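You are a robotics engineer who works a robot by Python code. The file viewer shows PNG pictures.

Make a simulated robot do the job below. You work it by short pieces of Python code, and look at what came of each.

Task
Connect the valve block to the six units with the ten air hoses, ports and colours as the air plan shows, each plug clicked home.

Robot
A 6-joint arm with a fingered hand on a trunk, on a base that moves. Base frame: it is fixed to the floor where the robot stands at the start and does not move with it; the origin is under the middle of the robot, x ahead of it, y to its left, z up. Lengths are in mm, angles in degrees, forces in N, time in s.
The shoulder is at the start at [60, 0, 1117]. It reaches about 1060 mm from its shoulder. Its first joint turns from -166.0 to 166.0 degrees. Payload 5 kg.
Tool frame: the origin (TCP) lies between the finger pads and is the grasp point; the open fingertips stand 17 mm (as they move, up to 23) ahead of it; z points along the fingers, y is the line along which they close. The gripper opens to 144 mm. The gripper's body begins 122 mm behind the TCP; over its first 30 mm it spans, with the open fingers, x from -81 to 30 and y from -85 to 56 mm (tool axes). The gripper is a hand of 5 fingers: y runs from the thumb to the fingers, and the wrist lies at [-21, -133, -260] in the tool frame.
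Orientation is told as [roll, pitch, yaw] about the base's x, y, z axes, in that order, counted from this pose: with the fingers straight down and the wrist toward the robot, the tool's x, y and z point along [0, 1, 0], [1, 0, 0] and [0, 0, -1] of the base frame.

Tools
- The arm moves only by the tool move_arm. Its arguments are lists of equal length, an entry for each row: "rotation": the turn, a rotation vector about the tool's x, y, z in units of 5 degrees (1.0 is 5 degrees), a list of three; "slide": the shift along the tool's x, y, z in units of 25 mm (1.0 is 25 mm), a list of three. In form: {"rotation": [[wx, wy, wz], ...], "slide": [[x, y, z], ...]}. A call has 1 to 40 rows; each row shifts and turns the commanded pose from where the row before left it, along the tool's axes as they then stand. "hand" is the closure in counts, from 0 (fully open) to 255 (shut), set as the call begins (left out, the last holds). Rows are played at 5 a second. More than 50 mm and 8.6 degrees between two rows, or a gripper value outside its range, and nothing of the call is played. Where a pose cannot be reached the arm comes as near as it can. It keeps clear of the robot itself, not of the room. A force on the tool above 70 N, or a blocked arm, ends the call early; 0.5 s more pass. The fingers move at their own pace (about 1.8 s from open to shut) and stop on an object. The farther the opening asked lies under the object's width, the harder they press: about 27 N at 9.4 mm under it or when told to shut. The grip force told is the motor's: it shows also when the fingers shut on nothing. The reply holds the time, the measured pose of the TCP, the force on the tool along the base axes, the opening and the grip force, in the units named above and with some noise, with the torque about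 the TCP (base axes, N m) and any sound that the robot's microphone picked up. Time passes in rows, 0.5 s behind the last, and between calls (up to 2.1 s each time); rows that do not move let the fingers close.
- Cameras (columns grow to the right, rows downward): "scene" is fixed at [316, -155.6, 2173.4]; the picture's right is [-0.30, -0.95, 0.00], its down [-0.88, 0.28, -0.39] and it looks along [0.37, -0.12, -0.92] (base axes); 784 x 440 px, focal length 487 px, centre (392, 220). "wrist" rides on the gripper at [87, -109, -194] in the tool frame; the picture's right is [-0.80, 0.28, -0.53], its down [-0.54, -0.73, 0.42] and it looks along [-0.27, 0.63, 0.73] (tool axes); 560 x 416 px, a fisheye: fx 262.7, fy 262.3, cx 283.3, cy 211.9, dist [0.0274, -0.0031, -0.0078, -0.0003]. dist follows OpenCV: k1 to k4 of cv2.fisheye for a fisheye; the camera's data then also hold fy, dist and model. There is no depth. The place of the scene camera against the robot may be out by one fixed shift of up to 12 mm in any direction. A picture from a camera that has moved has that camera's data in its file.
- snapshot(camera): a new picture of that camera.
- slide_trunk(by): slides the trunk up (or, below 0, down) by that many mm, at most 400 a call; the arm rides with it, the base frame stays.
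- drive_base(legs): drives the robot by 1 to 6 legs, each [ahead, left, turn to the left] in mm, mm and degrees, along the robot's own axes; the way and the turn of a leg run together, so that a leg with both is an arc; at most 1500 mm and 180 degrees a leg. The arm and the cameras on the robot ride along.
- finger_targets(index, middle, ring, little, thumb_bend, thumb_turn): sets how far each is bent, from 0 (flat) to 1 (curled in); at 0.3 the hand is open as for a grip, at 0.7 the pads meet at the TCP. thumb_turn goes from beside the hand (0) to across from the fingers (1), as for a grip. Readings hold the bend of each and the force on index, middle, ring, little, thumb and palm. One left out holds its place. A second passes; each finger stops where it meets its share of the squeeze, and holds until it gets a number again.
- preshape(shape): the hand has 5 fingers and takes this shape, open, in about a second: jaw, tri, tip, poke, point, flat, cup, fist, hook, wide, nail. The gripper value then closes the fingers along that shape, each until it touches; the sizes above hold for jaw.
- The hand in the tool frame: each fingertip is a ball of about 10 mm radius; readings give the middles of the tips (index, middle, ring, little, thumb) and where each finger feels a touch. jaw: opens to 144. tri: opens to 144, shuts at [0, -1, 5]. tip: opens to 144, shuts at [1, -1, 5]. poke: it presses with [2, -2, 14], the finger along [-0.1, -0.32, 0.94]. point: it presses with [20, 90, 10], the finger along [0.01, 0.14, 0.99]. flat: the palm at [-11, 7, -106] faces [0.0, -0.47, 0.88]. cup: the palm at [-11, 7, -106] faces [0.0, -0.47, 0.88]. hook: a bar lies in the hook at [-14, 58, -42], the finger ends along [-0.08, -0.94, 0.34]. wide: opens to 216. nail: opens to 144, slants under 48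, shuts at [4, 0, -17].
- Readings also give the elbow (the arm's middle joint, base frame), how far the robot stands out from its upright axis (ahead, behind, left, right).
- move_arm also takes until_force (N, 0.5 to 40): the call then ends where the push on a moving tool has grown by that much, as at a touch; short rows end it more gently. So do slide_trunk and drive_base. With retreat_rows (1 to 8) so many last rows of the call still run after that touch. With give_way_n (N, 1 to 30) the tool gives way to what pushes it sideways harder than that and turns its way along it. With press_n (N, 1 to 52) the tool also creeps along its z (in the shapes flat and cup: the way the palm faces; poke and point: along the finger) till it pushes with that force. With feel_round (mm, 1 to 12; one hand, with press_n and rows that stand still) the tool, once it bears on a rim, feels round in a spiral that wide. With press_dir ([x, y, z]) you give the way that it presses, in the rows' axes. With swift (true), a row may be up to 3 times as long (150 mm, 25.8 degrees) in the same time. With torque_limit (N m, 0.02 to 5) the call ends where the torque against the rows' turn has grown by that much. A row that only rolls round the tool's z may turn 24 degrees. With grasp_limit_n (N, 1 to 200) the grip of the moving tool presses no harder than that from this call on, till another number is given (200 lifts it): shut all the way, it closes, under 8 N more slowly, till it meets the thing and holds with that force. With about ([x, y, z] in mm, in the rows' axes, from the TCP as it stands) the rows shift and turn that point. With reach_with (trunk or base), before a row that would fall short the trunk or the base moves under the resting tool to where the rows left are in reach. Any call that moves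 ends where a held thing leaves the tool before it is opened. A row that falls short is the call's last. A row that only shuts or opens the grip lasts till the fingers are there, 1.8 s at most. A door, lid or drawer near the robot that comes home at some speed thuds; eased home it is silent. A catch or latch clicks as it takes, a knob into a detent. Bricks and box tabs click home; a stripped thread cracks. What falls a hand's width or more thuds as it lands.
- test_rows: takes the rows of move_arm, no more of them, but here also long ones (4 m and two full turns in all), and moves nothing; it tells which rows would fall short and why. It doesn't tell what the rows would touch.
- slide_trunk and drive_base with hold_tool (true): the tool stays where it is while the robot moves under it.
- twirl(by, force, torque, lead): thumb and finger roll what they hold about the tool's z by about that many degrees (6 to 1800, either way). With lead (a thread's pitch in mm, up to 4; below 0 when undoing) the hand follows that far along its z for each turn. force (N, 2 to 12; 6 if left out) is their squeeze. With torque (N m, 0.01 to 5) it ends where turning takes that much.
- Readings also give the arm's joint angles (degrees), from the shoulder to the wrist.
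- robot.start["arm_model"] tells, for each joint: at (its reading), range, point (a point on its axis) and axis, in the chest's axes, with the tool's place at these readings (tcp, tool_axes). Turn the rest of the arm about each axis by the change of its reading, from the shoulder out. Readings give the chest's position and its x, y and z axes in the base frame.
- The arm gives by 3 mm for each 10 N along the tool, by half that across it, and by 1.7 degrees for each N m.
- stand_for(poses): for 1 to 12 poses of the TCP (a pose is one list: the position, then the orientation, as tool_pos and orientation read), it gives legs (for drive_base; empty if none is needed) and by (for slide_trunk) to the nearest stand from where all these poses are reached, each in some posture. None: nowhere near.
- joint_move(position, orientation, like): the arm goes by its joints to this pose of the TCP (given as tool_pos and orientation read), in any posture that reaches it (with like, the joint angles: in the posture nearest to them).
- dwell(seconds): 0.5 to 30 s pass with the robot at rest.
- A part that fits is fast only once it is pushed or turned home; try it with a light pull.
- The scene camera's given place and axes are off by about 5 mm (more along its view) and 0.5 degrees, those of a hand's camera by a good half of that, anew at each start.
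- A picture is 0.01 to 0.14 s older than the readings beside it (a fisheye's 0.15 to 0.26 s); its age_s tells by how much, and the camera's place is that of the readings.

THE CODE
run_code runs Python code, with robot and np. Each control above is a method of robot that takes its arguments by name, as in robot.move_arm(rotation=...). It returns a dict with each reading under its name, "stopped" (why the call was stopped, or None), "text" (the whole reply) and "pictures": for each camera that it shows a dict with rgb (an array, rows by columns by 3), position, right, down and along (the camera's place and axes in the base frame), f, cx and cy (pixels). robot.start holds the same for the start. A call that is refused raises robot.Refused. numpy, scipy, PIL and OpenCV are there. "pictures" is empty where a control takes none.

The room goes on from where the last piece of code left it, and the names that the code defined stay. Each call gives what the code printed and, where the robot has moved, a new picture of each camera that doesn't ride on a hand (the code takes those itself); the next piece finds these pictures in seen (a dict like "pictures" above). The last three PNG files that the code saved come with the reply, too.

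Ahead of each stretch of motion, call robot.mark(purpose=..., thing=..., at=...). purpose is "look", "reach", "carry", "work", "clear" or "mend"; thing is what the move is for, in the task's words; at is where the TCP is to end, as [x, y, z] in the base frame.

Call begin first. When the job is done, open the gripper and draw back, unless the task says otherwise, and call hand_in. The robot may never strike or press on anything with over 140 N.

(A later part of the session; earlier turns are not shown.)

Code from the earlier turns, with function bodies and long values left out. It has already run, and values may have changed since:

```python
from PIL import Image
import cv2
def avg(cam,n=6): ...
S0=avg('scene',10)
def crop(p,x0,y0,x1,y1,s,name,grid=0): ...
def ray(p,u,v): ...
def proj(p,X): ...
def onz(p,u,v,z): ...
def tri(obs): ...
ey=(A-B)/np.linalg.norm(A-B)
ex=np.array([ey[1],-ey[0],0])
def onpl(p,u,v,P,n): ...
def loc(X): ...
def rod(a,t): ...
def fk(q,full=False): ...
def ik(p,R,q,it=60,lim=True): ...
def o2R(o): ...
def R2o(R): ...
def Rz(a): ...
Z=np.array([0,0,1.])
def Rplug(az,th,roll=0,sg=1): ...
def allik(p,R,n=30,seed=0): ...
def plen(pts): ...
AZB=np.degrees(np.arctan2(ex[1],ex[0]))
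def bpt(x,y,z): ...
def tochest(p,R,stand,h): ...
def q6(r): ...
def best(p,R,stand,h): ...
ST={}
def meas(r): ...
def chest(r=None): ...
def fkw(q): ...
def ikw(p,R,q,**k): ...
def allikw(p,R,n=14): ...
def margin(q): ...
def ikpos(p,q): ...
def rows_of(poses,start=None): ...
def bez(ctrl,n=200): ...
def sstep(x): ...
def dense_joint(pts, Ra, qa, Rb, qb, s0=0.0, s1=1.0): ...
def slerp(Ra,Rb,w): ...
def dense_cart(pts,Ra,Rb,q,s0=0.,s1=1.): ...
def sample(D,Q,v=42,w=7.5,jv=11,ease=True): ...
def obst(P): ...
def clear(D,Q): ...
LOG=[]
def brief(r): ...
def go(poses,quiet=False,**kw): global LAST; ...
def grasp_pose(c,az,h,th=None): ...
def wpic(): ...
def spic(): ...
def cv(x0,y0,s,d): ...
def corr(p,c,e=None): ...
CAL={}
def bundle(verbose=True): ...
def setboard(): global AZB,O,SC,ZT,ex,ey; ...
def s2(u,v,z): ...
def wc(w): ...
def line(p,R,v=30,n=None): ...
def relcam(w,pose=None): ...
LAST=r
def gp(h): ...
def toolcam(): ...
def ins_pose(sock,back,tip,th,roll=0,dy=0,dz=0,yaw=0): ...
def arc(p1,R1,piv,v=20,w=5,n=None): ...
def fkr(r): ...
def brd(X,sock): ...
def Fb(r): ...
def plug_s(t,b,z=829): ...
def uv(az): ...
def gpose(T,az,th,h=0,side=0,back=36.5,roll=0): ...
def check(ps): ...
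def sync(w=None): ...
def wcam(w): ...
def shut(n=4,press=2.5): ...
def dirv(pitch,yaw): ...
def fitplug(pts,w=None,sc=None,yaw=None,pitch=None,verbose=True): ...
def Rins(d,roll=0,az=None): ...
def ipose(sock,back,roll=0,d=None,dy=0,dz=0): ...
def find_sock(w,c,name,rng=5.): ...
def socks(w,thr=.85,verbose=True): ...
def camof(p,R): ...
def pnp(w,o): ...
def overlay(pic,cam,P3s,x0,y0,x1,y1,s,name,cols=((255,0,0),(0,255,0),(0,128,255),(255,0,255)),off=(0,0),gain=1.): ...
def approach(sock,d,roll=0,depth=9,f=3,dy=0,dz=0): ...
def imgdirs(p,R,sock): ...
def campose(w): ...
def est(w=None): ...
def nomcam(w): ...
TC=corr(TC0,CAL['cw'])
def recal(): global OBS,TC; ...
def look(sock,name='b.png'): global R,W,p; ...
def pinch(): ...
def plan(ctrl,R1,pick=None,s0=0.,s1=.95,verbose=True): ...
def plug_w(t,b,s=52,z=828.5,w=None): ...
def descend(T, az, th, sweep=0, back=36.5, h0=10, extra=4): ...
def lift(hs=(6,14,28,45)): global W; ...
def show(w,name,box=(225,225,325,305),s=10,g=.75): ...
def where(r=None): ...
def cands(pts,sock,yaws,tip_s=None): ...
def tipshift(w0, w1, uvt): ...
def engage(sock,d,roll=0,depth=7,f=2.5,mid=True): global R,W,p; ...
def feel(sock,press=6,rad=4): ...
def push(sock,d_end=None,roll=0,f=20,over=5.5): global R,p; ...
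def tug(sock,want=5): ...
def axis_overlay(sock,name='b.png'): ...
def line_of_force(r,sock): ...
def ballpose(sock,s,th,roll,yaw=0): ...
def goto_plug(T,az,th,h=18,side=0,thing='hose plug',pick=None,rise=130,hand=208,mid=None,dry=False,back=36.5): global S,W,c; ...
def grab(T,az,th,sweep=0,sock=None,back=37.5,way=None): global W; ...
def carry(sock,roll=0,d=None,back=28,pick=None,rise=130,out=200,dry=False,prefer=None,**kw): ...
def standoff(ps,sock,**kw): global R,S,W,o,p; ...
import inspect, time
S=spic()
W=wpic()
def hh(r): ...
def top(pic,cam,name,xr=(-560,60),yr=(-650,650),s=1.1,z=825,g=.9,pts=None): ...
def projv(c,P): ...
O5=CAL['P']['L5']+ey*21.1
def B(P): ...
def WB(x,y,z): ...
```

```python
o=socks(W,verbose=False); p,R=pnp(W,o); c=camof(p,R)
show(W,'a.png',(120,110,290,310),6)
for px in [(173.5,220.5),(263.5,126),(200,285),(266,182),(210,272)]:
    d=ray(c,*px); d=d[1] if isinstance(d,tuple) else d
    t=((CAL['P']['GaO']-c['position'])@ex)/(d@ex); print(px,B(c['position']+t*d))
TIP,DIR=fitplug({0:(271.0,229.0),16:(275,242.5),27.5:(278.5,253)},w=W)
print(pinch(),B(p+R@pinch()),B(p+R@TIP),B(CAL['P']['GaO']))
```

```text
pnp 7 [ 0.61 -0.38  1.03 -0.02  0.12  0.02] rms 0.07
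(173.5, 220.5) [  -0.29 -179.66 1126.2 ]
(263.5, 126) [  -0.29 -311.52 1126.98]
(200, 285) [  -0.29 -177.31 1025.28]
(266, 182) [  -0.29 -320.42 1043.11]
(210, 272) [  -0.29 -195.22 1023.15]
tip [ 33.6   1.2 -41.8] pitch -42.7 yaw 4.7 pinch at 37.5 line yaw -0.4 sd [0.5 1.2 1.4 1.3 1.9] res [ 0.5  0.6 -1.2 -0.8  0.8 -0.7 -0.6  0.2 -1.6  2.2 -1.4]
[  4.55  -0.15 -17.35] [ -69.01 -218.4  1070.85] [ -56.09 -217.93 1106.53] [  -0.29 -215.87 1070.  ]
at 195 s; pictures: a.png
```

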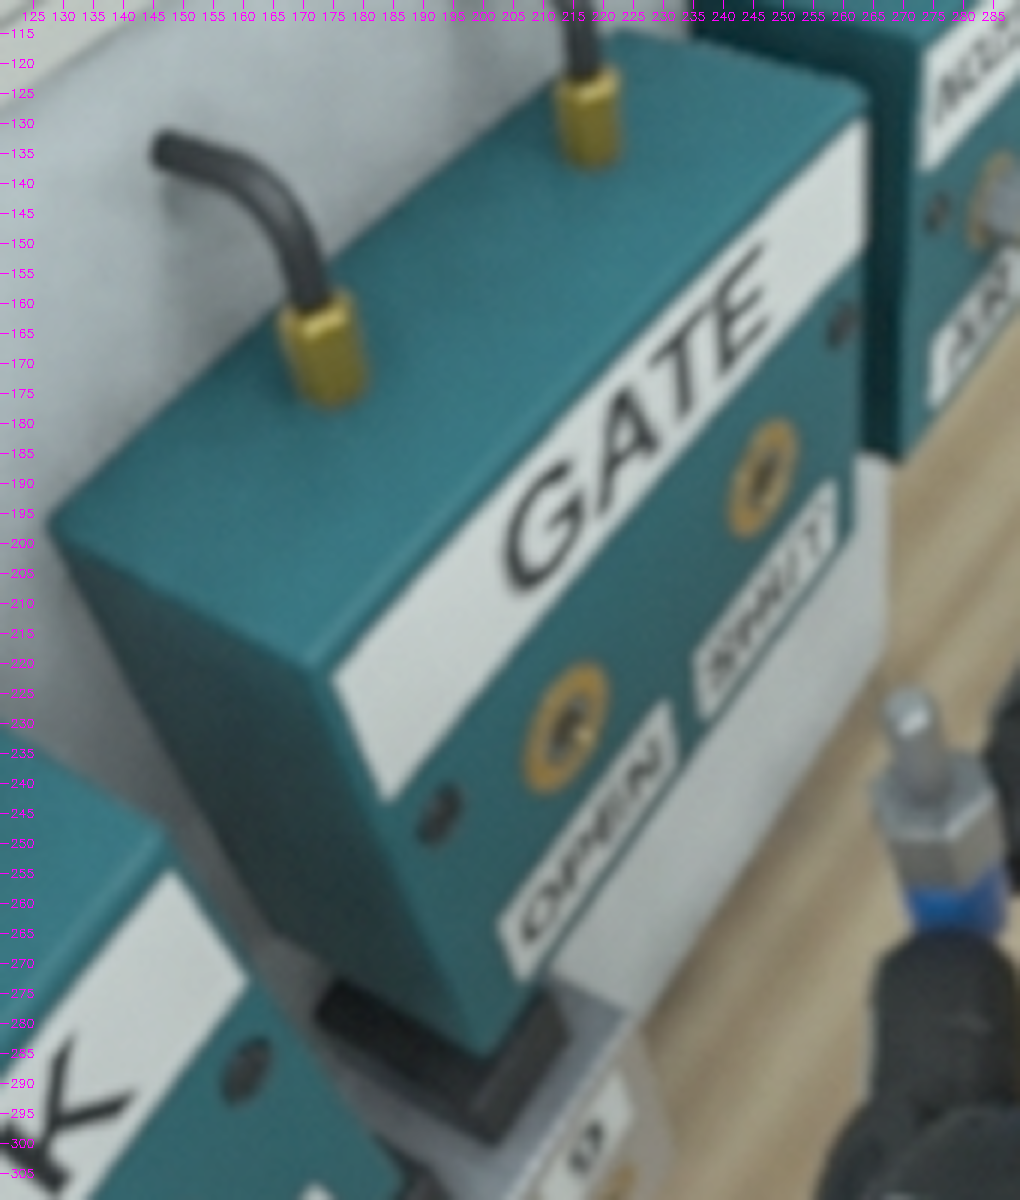

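```python
ST['p'],ST['R']=p,R
C=pinch(); R1=Rplug(AZB,22); L=38; zE=1023.5
def cp(x,y,z,Rk): return (WB(x,y,z)-Rk@C,Rk)
way=[(-66,-222,1056),(-61,-227,1033),(-52,-234,1008),(-40,-238,992),(-28,-240,985),(-18,-240,984)]
ps=[cp(*w_,slerp(R,R1,min(1,(i+1)/4))) for i,w_ in enumerate(way)]
ps2=[cp(-9.7,-240,984.6,R1)]+[cp(6.5-L*np.cos(f),-240,zE-3.5*np.cos(f)-L*np.sin(f),R1) for f in np.radians([60,52,44,36,28,20,12,5,0])]
print(check(ps+ps2))
robot.mark(purpose='mend',thing='blue hose plug, swing it level under the GATE box',at=ps2[-1][0].round().tolist())
r=go(ps)
W=wpic(); crop(W,0,0,560,416,2,'a.png'); show(W,'b.png',(225,195,335,295),9)
o=socks(W,verbose=False); p,R=pnp(W,o); print(B(p+R@C),B(p+R@TIP))
```

```text
test: every row is in reach
True
t 196.4 stop None p [860.9, -554.4, 964.7] F [-0.7, 0.5, 0.3] w 8.2 4.9 q [-1, 40, 79, -68, 68, 115] tr 1117.5 {'touch': [[7.9, 5.2, -9.7], None, None, None, [8.8, -9.4, -9.9]], "joints allow a turn about the tool's z of": [70.0, -70.0]}
   meas-cmd [ 0.6   0.76 -1.51] [-0.03 -0.2  -0.  ]
[ -17.7  -239.99  983.05] [  -0.06 -241.3  1016.63]
at 197 s; pictures: scene, a.png, b.png
```

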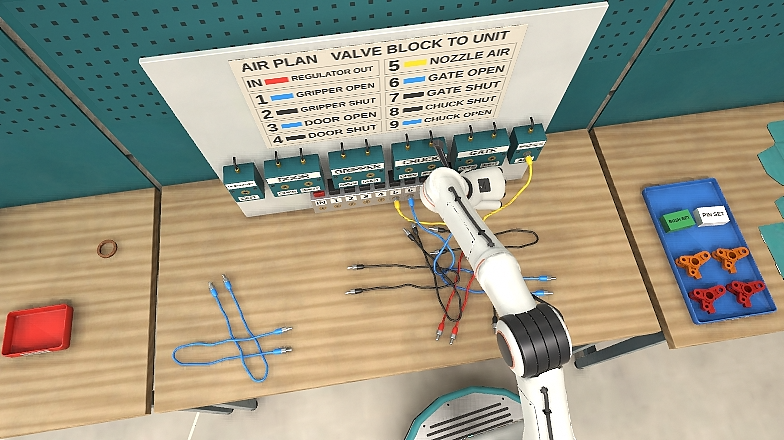

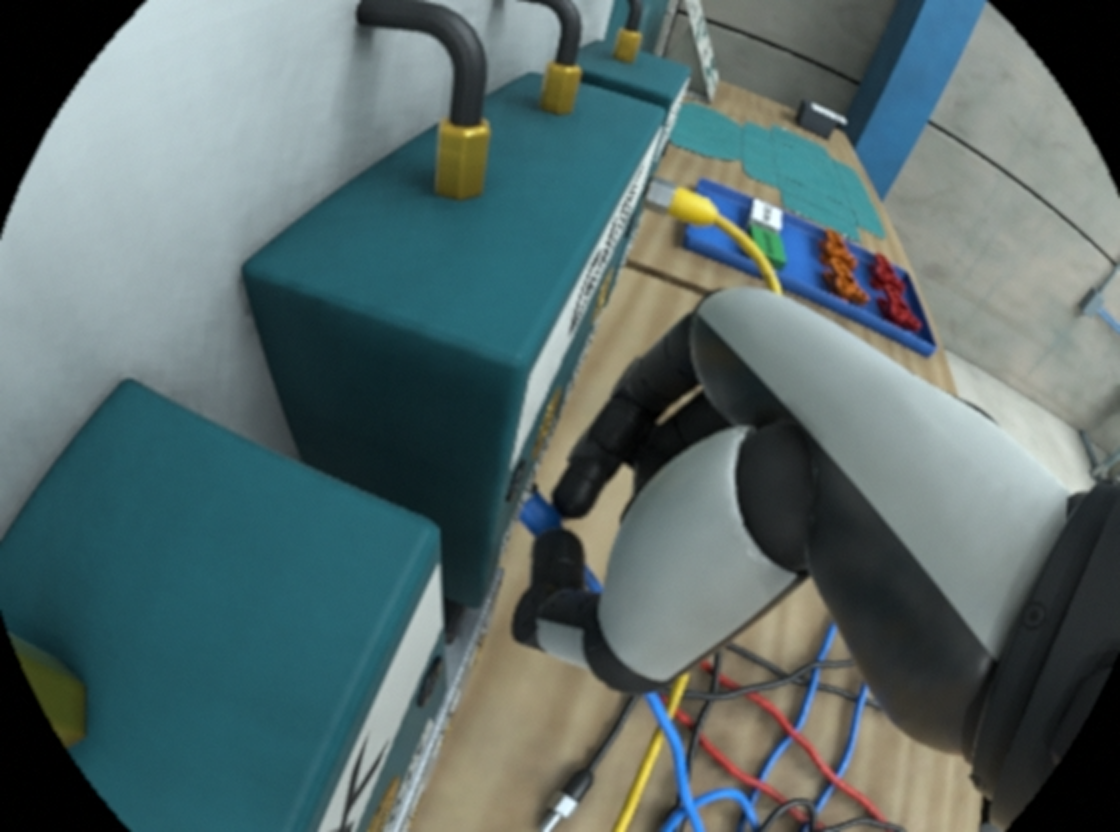

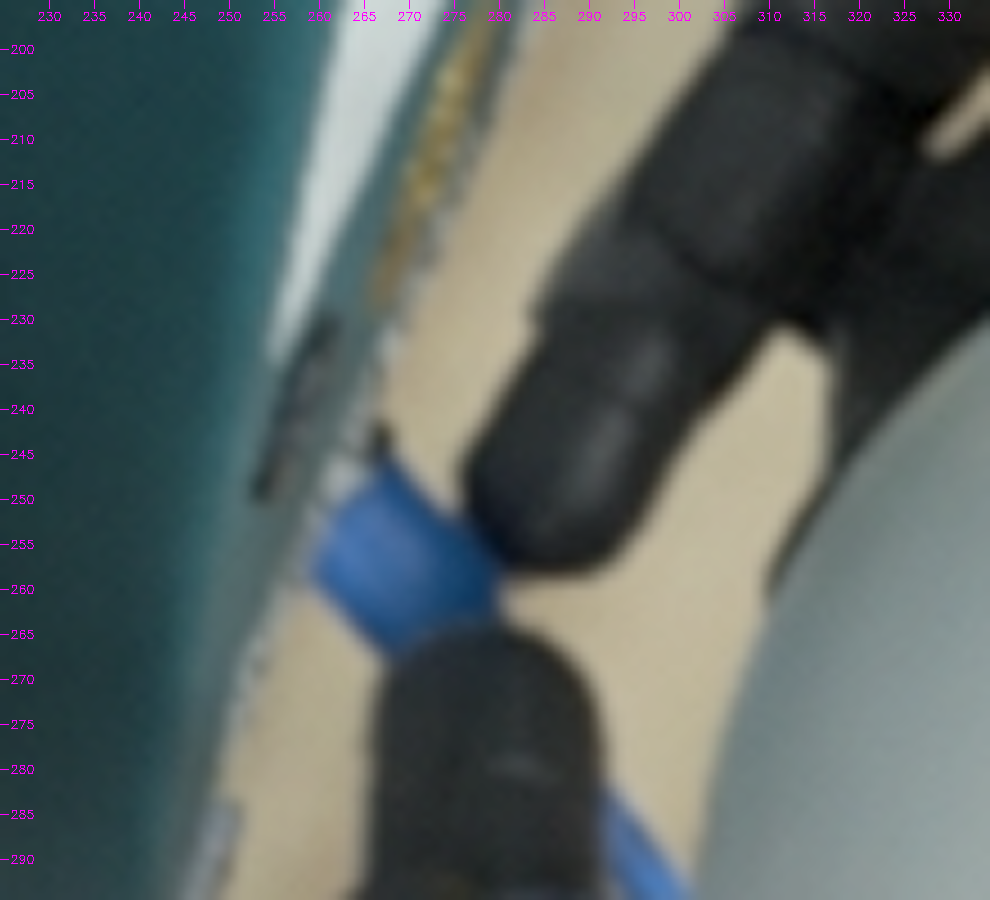

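```python
ST['p'],ST['R']=p,R
way=[(-18,-240,983),(-18,-240,983),(-30,-239,983),(-46,-236,986),(-62,-231,999),(-70,-225,1022),(-72,-219,1046),(-71,-216,1064),(-70,-216,1070),(-70,-216,1070)]
ps=[cp(*w_,R1) for w_ in way]
robot.mark(purpose='carry',thing='blue hose plug to GATE OPEN',at=ps[-1][0].round().tolist())
standoff(ps[:-1],'GaO',grasp_limit_n=200,hand=255)
show(W,'b.png',(228,222,318,293),12)
```

```text
t 199.0 stop None p [812.5, -523.6, 1052.0] F [-0.5, -0.2, -0.6] w 0.0 27.7 q [-4, 27, 86, -68, 76, 110] tr 1117.5 {'touch': [[10.5, 2.4, -12.7], None, None, None, [9.6, -6.1, -9.2]], "joints allow a turn about the tool's z of": [130.0, -70.0]}
   meas-cmd [ 0.03  0.05 -0.21] [ 0.13  0.18 -0.2 ]
[[5.0, 6.7, -16.6], [2.6, -13.0, -16.7]] [12.3, 0.1, 0.0, 0.1, 14.1, 0.0]
pnp 3 [-0.37 -0.24  0.01 -0.   -0.   -0.02] rms 0.03
at 199 s; pictures: scene, a.png, c.png, b.png
```

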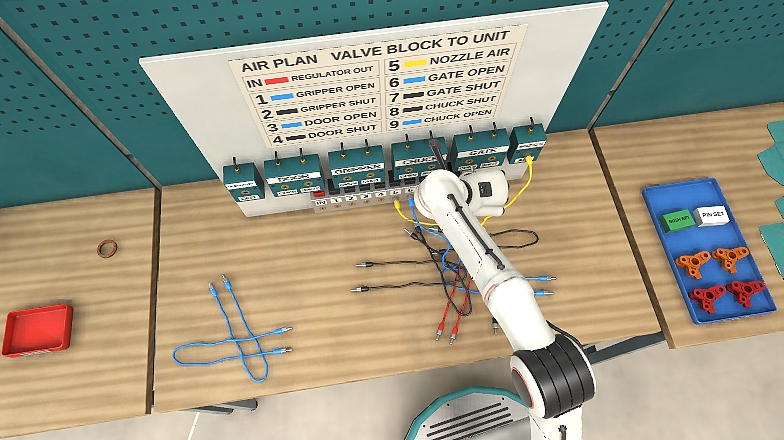

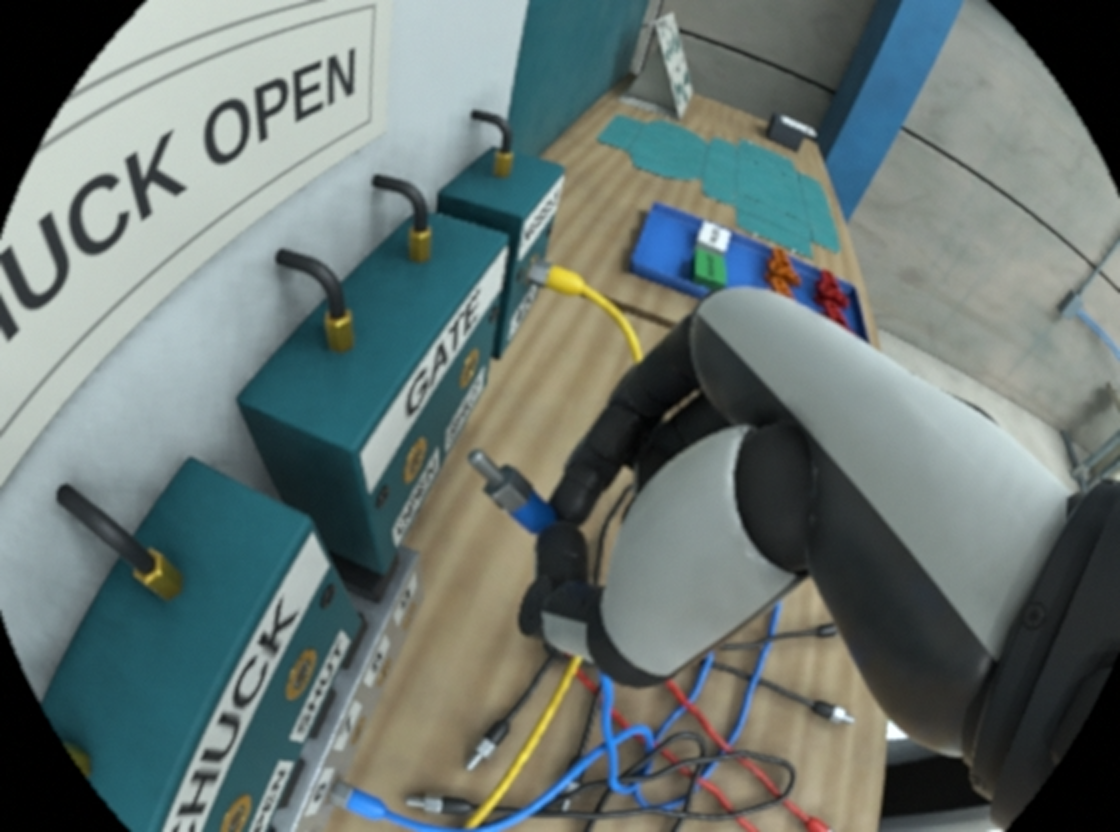

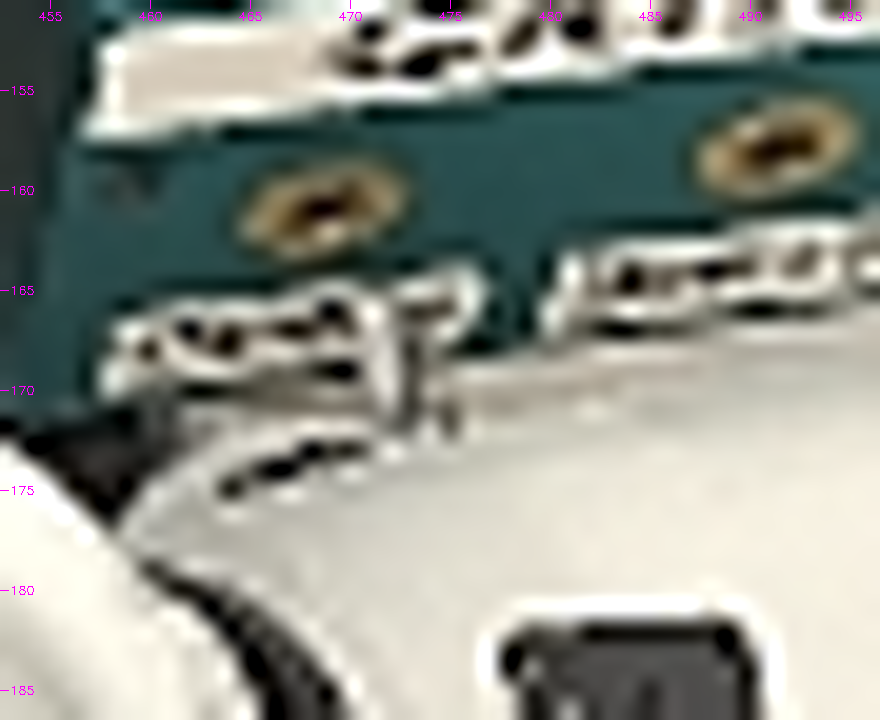

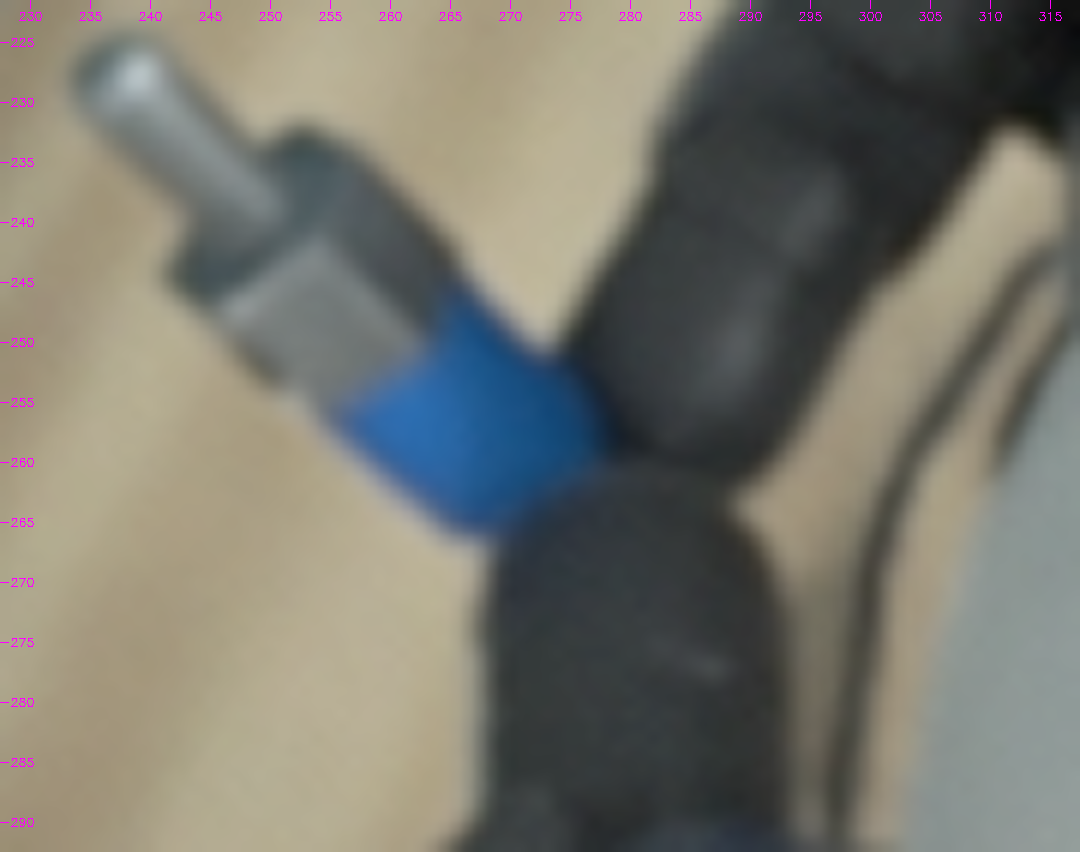

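```python
TIP,DIR=fitplug({0:(237.7,228.6),16:(249.3,240.0),27.5:(259.3,249.8)},w=W)
print(B(p+R@TIP), proj(SC,p+R@TIP), B(p+R@pinch()))
show(W,'a.png',(160,310,440,416),5)
crop(S,390,195,500,325,8,'b.png',10)
for pit in (-15,-10,-5,0,5):
    fitplug({0:(237.7,228.6),16:(249.3,240.0),27.5:(259.3,249.8)},w=W,pitch=(pit,.1))
```

```text
tip [ 53.5  -5.3 -27.5] pitch -22.2 yaw -2.1 pinch at 50.1 line yaw -6.9 sd [0.4 1.8 2.8 2.8 2. ] res [ 0.7  0.6 -2.  -0.2  1.3 -1.2 -0.2  0.8 -0.5  2.2 -1.3]
[ -29.02 -211.11 1097.41] [470.98 165.29] [ -63.17 -214.33 1065.9 ]
tip [ 52.9  -1.2 -21.1] pitch -15.0 yaw 2.7 pinch at 48.6 line yaw -6.9 sd [0.3 0.6 0.7 0.1 0.8] res [ 2.   0.9 -2.1 -0.2 -0.  -1.4  0.   1.9 -0.5  1.8 -1.5 -0.1]
tip [ 52.4   1.4 -17. ] pitch -10.0 yaw 6.0 pinch at 48.1 line yaw -6.9 sd [0.3 0.5 0.7 0.1 0.8] res [ 2.6  1.  -2.  -0.3 -0.6 -1.6  0.3  2.6 -0.5  1.5 -1.7 -0.1]
tip [ 51.8   3.8 -13. ] pitch -5.0 yaw 9.2 pinch at 48.0 line yaw -6.9 sd [0.3 0.5 0.7 0.1 0.8] res [ 2.9  1.1 -1.9 -0.3 -1.  -1.8  0.7  3.2 -0.4  1.3 -1.9 -0.1]
tip [51.1  6.1 -9.3] pitch -0.0 yaw 12.2 pinch at 48.2 line yaw -6.9 sd [0.3 0.5 0.7 0.1 0.8] res [ 2.8  1.3 -1.8 -0.3 -1.  -1.9  1.2  3.8 -0.2  1.1 -2.1 -0.1]
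tip [50.4  8.3 -5.7] pitch 5.0 yaw 15.1 pinch at 48.7 line yaw -6.9 sd [0.3 0.5 0.6 0.1 0.8] res [ 2.6  1.4 -1.7 -0.4 -0.9 -2.2  1.7  4.4 -0.   0.9 -2.2 -0. ]
at 199 s; pictures: a.png, b.png
```

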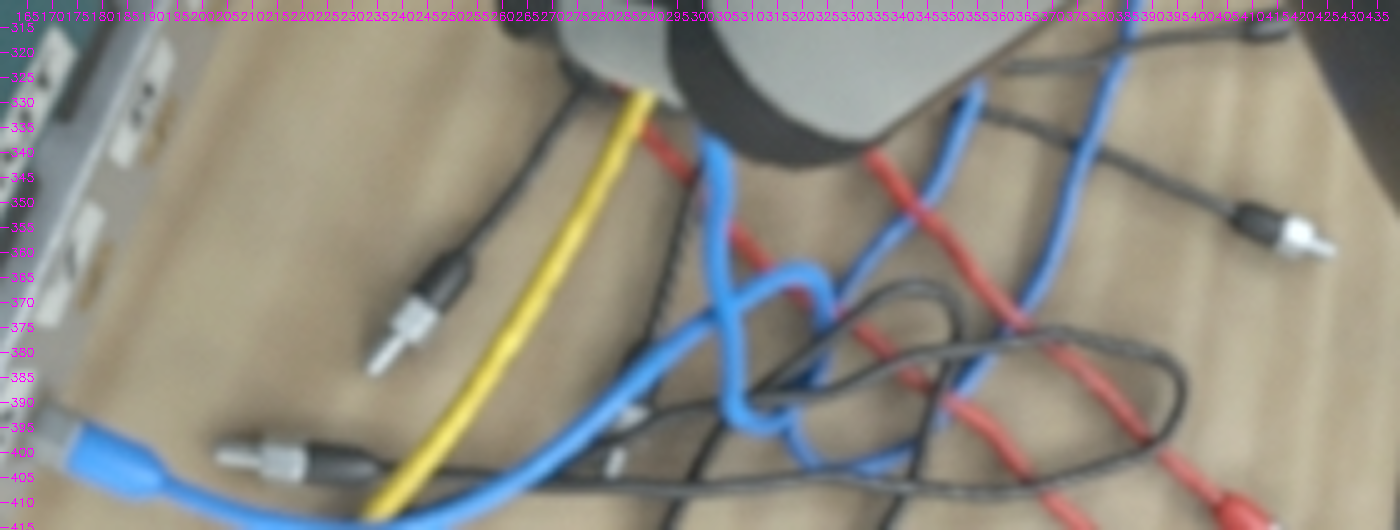

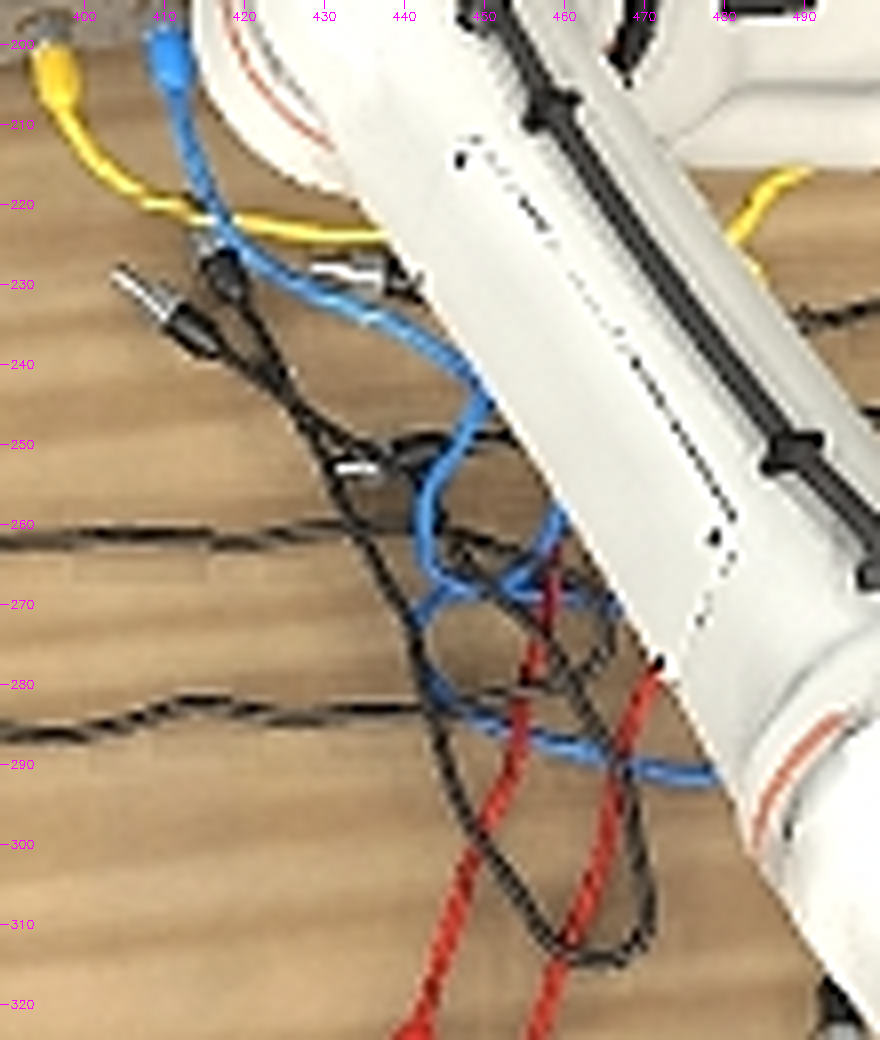

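```python
def savg(n=5):
    ss=[spic() for _ in range(n)]; s=dict(ss[0]); s['rgb']=np.mean([x['rgb'] for x in ss],0).round().astype(np.uint8); return s
def wavg(n=4):
    ws=[robot.snapshot(camera='wrist')['pictures']['wrist'] for _ in range(n)]; w=wpic(); w['rgb']=np.mean([x['rgb'] for x in ws+[w]],0).round().astype(np.uint8); return w
S=savg(); W=wavg()
box=(460,154,486,178)
a=S['rgb'][box[1]:box[3],box[0]:box[2]].astype(float); b=S0['rgb'][box[1]:box[3],box[0]:box[2]].astype(float)
d=np.clip(128+(a-b),0,255)
im=np.hstack([cv2.resize(x.astype(np.uint8),None,fx=20,fy=20,interpolation=cv2.INTER_CUBIC) for x in (a,b,d)])
for pit,col in ((-22,(255,0,0)),(-15,(0,255,0)),(-8,(0,0,255))):
    T_,d_=fitplug({0:(237.7,228.6),16:(249.3,240.0),27.5:(259.3,249.8)},w=W,pitch=(pit,.1),verbose=False)
    for s in (0,16,27.5):
        u=proj(SC,p+R@(T_-d_*s)); print(pit,s,u)
        for k in (0,2): cv2.circle(im,(int((u[0]-box[0]+.5)*20+k*520),int((u[1]-box[1]+.5)*20)),3,col,-1)
u=proj(SC,CAL['P']['GaO']); cv2.circle(im,(int((u[0]-box[0]+.5)*20),int((u[1]-box[1]+.5)*20)),3,(255,255,0),-1)
Image.fromarray(im).save('a.png')
show(W,'b.png',(226,216,296,276),16)
```

```text
-22 0 [471.01 165.3 ]
-22 16 [471.54 171.35]
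-22 27.5 [471.92 175.66]
-15 0 [472.04 165.66]
-15 16 [472.25 171.89]
-15 27.5 [472.41 176.34]
-8 0 [472.96 166.06]
-8 16 [472.87 172.33]
-8 27.5 [472.81 176.83]
at 199 s; pictures: a.png, b.png
```

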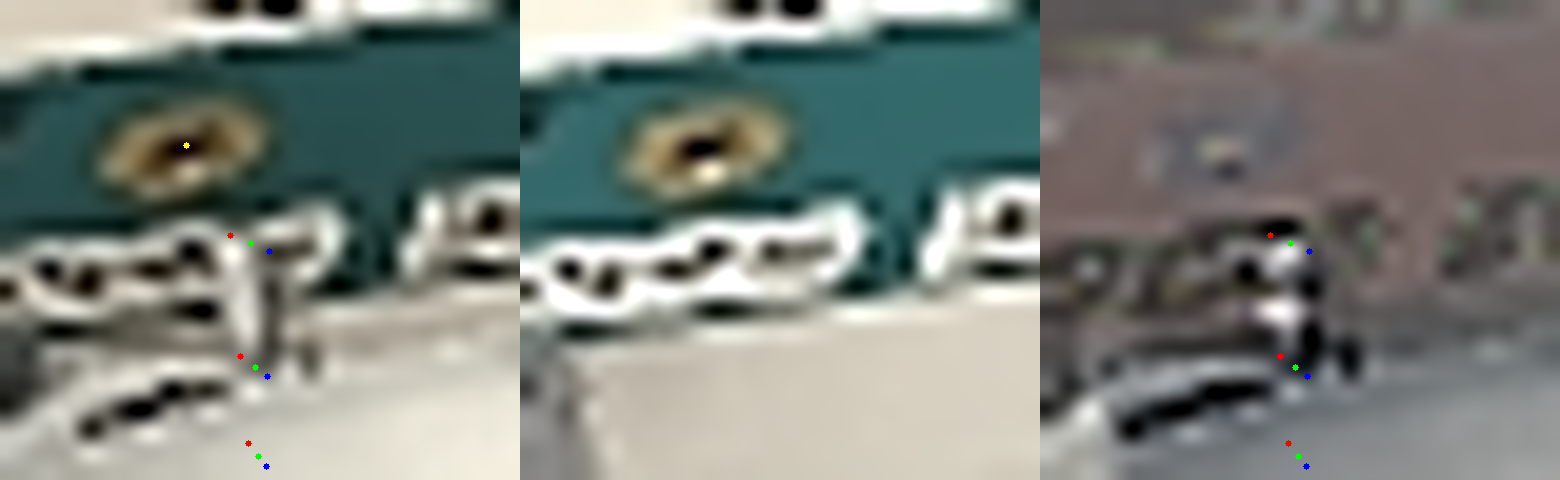

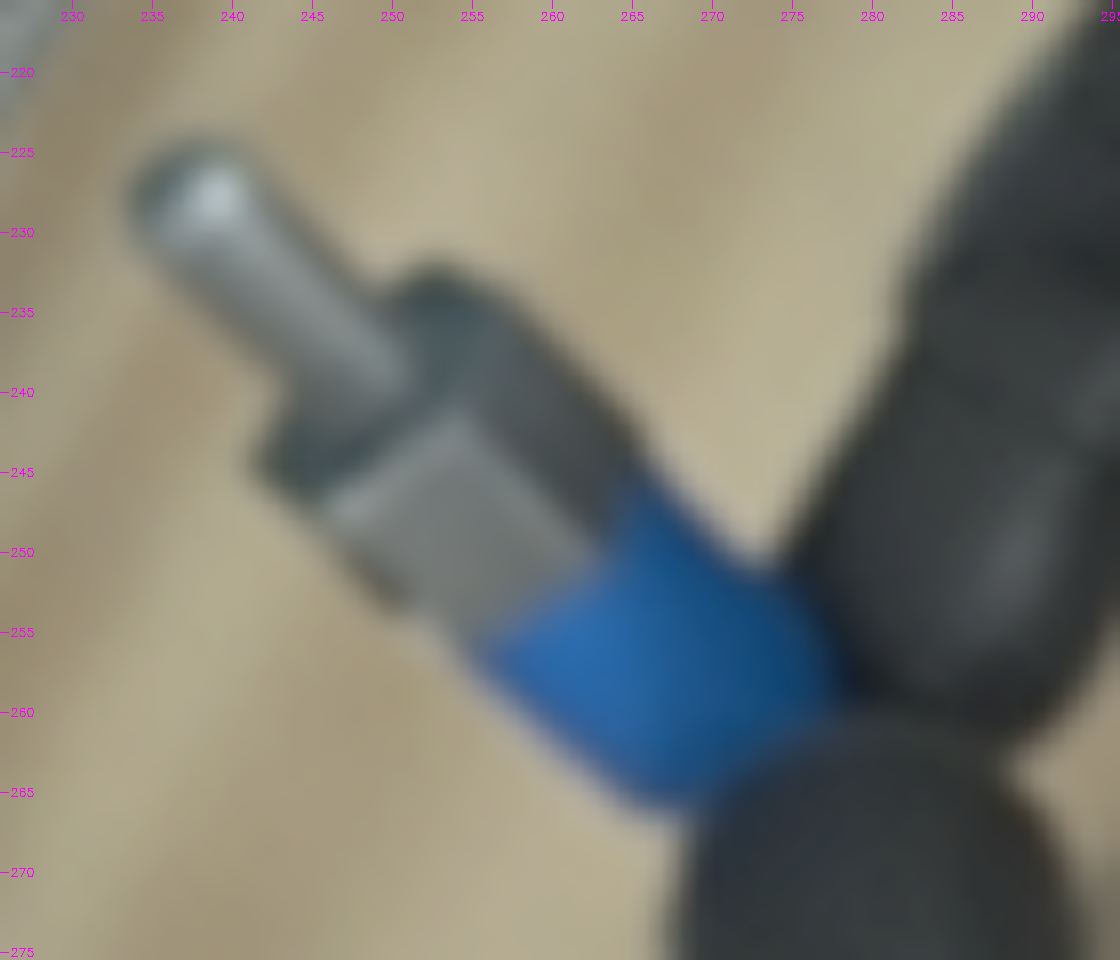

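```python
TIP,DIR=fitplug({0:(237.7,228.6),16:(249.3,240.0),27.5:(259.3,249.8)},w=W,pitch=(-15,.1))
def tpose(sock,back,tilt,d=None,roll=0,dy=0,dz=0):
    R_=rod(-ey,np.radians(tilt))@Rins(DIR if d is None else d,roll); return CAL['P'][sock]-ex*back+ey*dy+Z*dz-R_@TIP,R_
p1,R1=tpose('GaO',11,18,dz=.8); print((R1@DIR)@Z, np.degrees(np.arcsin(R1[2,0])), B(p1+R1@TC['position']))
ps=arc(p1,R1,TIP,v=8,w=4.5); check(ps)
robot.mark(purpose='work',thing='blue hose plug into GATE OPEN',at=(CAL['P']['GaO']-35*ex).round().tolist())
W0_=W
r=go(ps+[ps[-1]])
W=wavg(); S=savg(); crop(W,0,0,560,416,2,'a.png'); show(W,'b.png',(226,216,296,276),16)
print(np.array(r['fingertips'])[[0,4]].tolist(),r['finger forces']); pe,Re=est(W); print(B(pe+Re@TIP),tipshift(W0_,W,proj(TC,TIP)))
crop(S,450,145,500,185,20,'c.png',5)
```

```text
tip [ 52.9  -1.2 -21.1] pitch -15.0 yaw 2.7 pinch at 48.6 line yaw -6.9 sd [0.3 0.6 0.7 0.1 0.8] res [ 2.   0.9 -2.1 -0.2 -0.  -1.4  0.   1.9 -0.5  1.8 -1.5 -0.1]
0.30901699437494745 2.9753154144558303 [   6.48 -104.06 1243.49]
  test: every row is in reach
t 200.9 stop None p [818.3, -525.7, 1046.6] F [1.0, 0.6, -0.3] w 0.0 27.3 q [-3, 40, 63, -68, 98, 77] tr 1117.5 {'touch': [[10.5, 1.8, -11.7], None, None, None, [10.0, -5.8, -7.5]], "joints allow a turn about the tool's z of": [30.0, -80.0]}
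   meas-cmd [ 1.58  2.22 -0.42] [ 0.01 -0.23  0.14]
[[5.0, 6.7, -16.6], [3.0, -11.9, -17.0]] [12.8, 0.1, 0.0, 0.0, 15.3, 0.0]
[ -10.48 -214.43 1070.33] (np.float64(0.7089280676059293), np.float64(0.19999999999998153))
at 201 s; pictures: scene, a.png, b.png, c.png
```

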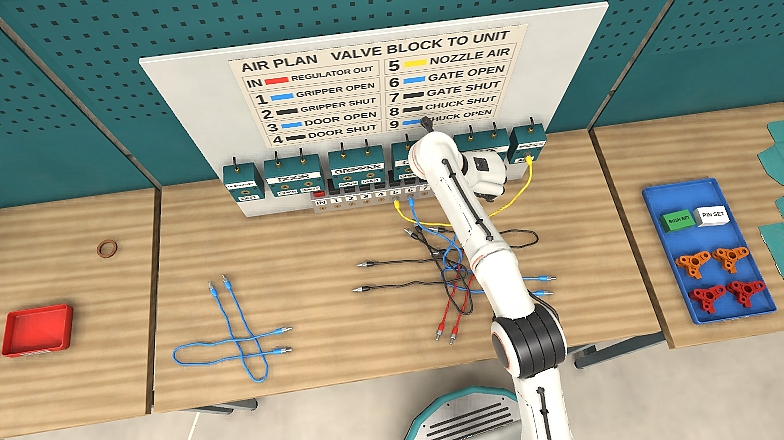

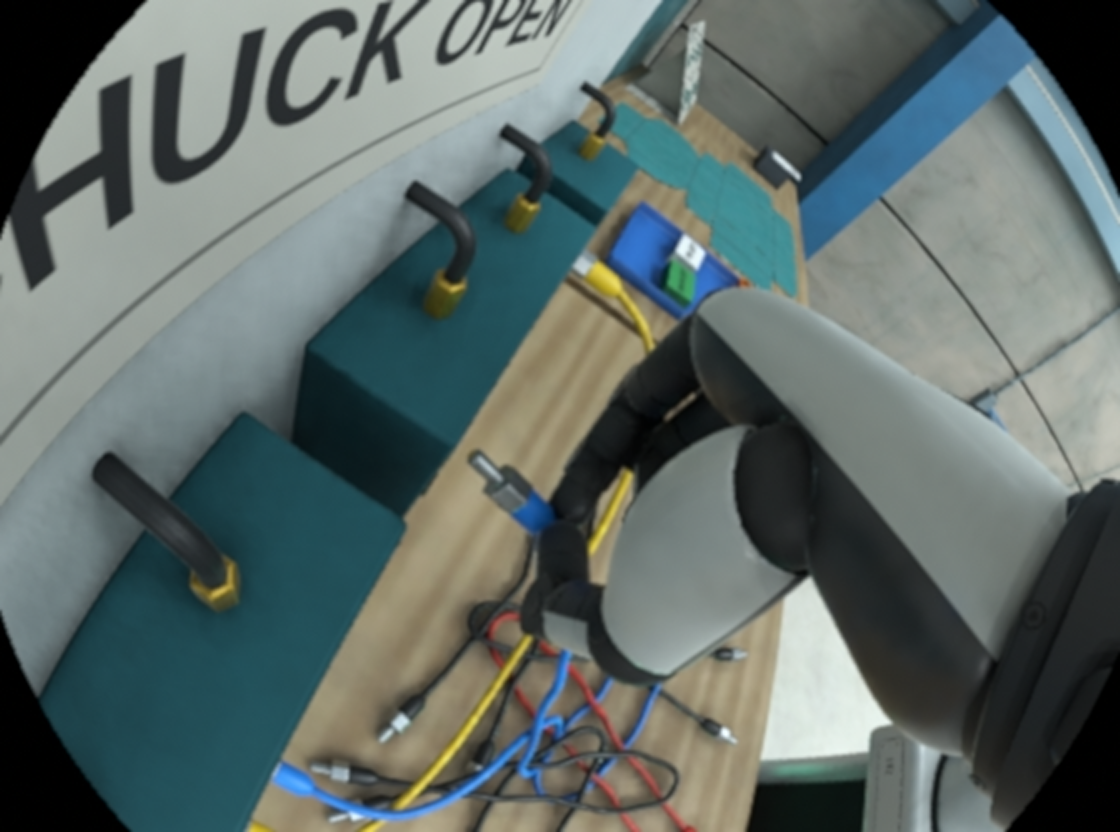

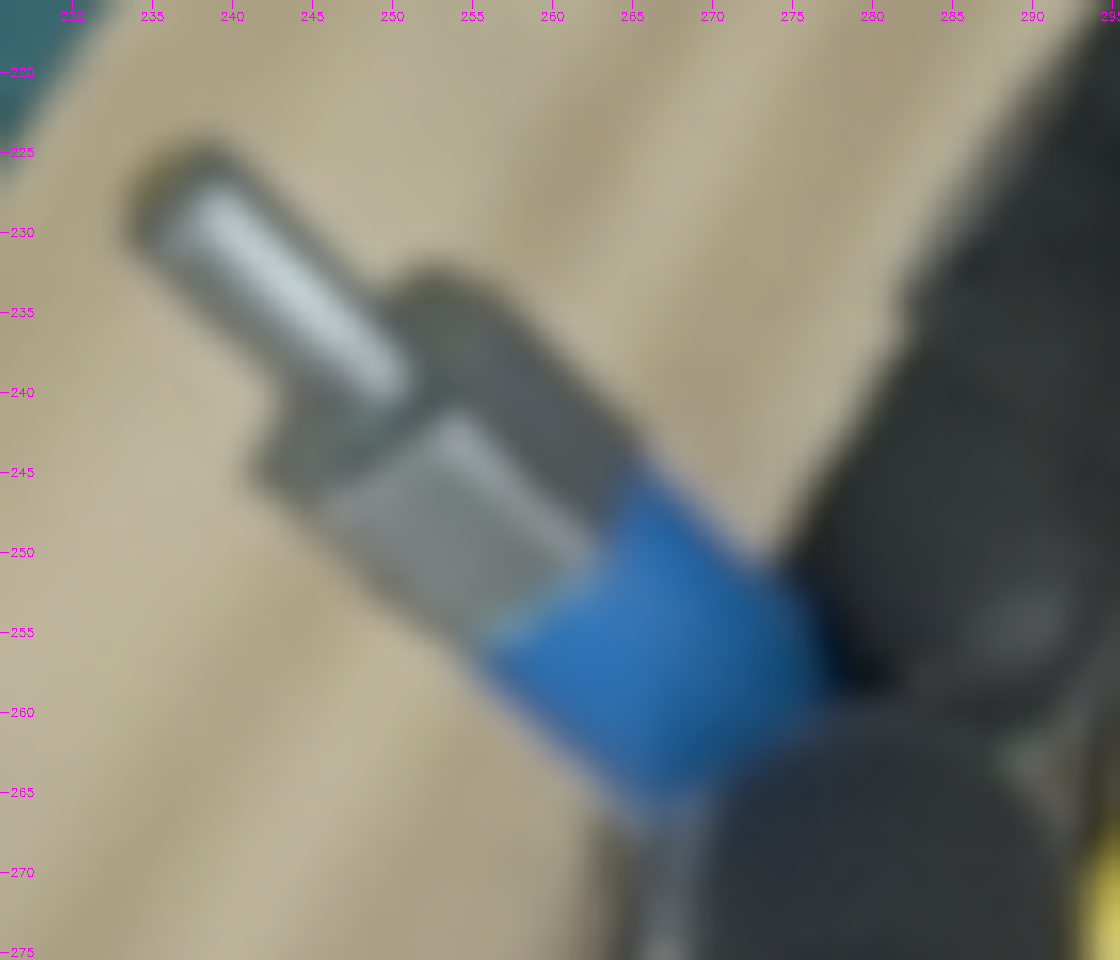

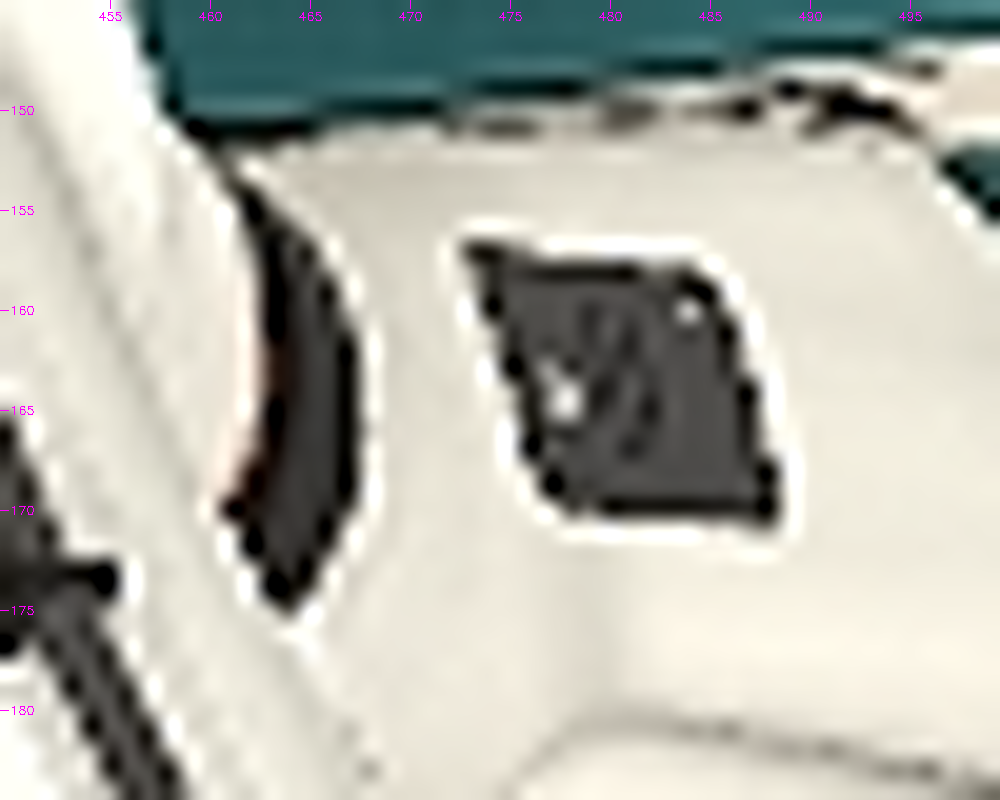

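```python
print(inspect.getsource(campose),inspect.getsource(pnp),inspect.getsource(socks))
ws=[robot.snapshot(camera='wrist') for _ in range(6)]
print(ws[0].keys())
for w_ in ws:
    pp,RR=campose(w_['pictures']['wrist']); print(B(pp+RR@TIP))
for f in (meas,fkr):
    pp,RR=f(LAST); print(f.__name__,B(pp+RR@TIP))
def brass(w,u,rad=14):
    x0,y0=int(u[0])-rad,int(u[1])-rad; im=w['rgb'][y0:y0+2*rad,x0:x0+2*rad].astype(float)
    m=(im[...,0]-im[...,2]>22)&(im[...,1]>im[...,2]+15); ys,xs=np.nonzero(m); pts=np.c_[xs,ys].astype(np.float32); h=cv2.convexHull(pts); M=cv2.moments(h); return np.array([x0+M['m10']/M['m00'],y0+M['m01']/M['m00']])
p0_,R0_=pnp(W0_,socks(W0_,verbose=False)); c0=camof(p0_,R0_)
c1=camof(ST['p'],ST['R'])
for a,b in (((170,166),(223,147)),((210,122),(261,107)),((79,287),(108,292))):
    u0=brass(W0_,a,18);u1=brass(W,b,18)
    d=ray(c0,*u0); d1=ray(c1,*u1)
    for zz in (1134,):
        print(u0,u1,B(onz(c0,*u0,zz)),B(onz(c1,*u1,zz)))
```

```text
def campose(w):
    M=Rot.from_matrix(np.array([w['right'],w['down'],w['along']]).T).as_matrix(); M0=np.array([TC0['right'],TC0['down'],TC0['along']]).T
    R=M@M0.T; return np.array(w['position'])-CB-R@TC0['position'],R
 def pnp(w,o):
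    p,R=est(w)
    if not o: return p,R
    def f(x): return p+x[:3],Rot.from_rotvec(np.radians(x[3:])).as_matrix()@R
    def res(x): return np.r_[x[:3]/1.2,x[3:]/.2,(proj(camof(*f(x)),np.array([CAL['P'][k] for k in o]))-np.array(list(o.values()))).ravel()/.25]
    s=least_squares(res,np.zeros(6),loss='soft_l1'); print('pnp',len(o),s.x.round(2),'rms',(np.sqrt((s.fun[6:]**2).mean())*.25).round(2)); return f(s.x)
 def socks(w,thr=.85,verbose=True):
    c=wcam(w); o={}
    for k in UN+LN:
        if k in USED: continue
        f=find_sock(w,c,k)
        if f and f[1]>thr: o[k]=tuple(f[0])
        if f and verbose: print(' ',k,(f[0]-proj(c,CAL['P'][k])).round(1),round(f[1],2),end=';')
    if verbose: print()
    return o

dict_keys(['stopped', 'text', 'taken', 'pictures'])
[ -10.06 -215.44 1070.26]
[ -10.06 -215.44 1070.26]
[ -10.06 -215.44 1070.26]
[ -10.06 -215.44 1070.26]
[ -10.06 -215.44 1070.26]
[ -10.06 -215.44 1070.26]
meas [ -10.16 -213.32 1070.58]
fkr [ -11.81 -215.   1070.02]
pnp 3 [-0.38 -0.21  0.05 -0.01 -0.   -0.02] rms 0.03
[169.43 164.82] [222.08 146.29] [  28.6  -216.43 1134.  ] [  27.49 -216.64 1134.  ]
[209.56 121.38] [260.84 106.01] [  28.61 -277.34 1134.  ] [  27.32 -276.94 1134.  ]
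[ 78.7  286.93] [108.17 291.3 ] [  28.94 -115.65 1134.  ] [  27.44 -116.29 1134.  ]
at 201 s; pictures: none, as the robot has not moved
```

```python
p=ST['p']+ex*1.1; R=ST['R']; ST['p']=p
e=brd(p+R@TIP,'GaO'); print(e)
r=go([(p+ex*(s-e[0]),R) for s in (-5,-2,0,1.5,3,4.2)],until_force=4)
W=wavg(); crop(W,0,0,560,416,2,'a.png'); show(W,'b.png',(226,216,296,276),16)
pe,Re=est(W); print(brd(pe+Re@TIP,'GaO'),Fb(r),r['wrist_torque'],np.array(r['fingertips'])[[0,4]].tolist(),r['finger forces'])
```

```text
[-9.9  0.   0.8]
t 202.4 stop stopped in row 5: the force on the tool changed by as much as was asked; the commanded pose now lies on the row's line, as far along as the tool got p [826.7, -527.3, 1046.2] F [-2.8, 0.7, -1.4] w 0.0 26.4 q [-3, 42, 61, -69, 99, 76] tr 1117.5 {'touch': [[9.6, 2.0, -13.3], None, None, None, [9.0, -6.4, -7.7]], "joints allow a turn about the tool's z of": [20.0, -80.0], 'stopped in row 5': "the force on the tool changed by as much as was asked; the commanded pose now lies on the row's line, as far along as the tool got"}
   meas-cmd [-5.05  2.89 -0.82] [-0.   -0.33  0.04]
[-2.03  1.73  0.2 ] [-2.9  0.3 -1.4] [0.06, -0.07, -0.01] [[5.3, 6.7, -15.1], [3.0, -11.9, -17.0]] [15.2, 0.1, 0.0, 0.0, 16.3, 0.0]
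at 202 s; pictures: scene, a.png, b.png
```

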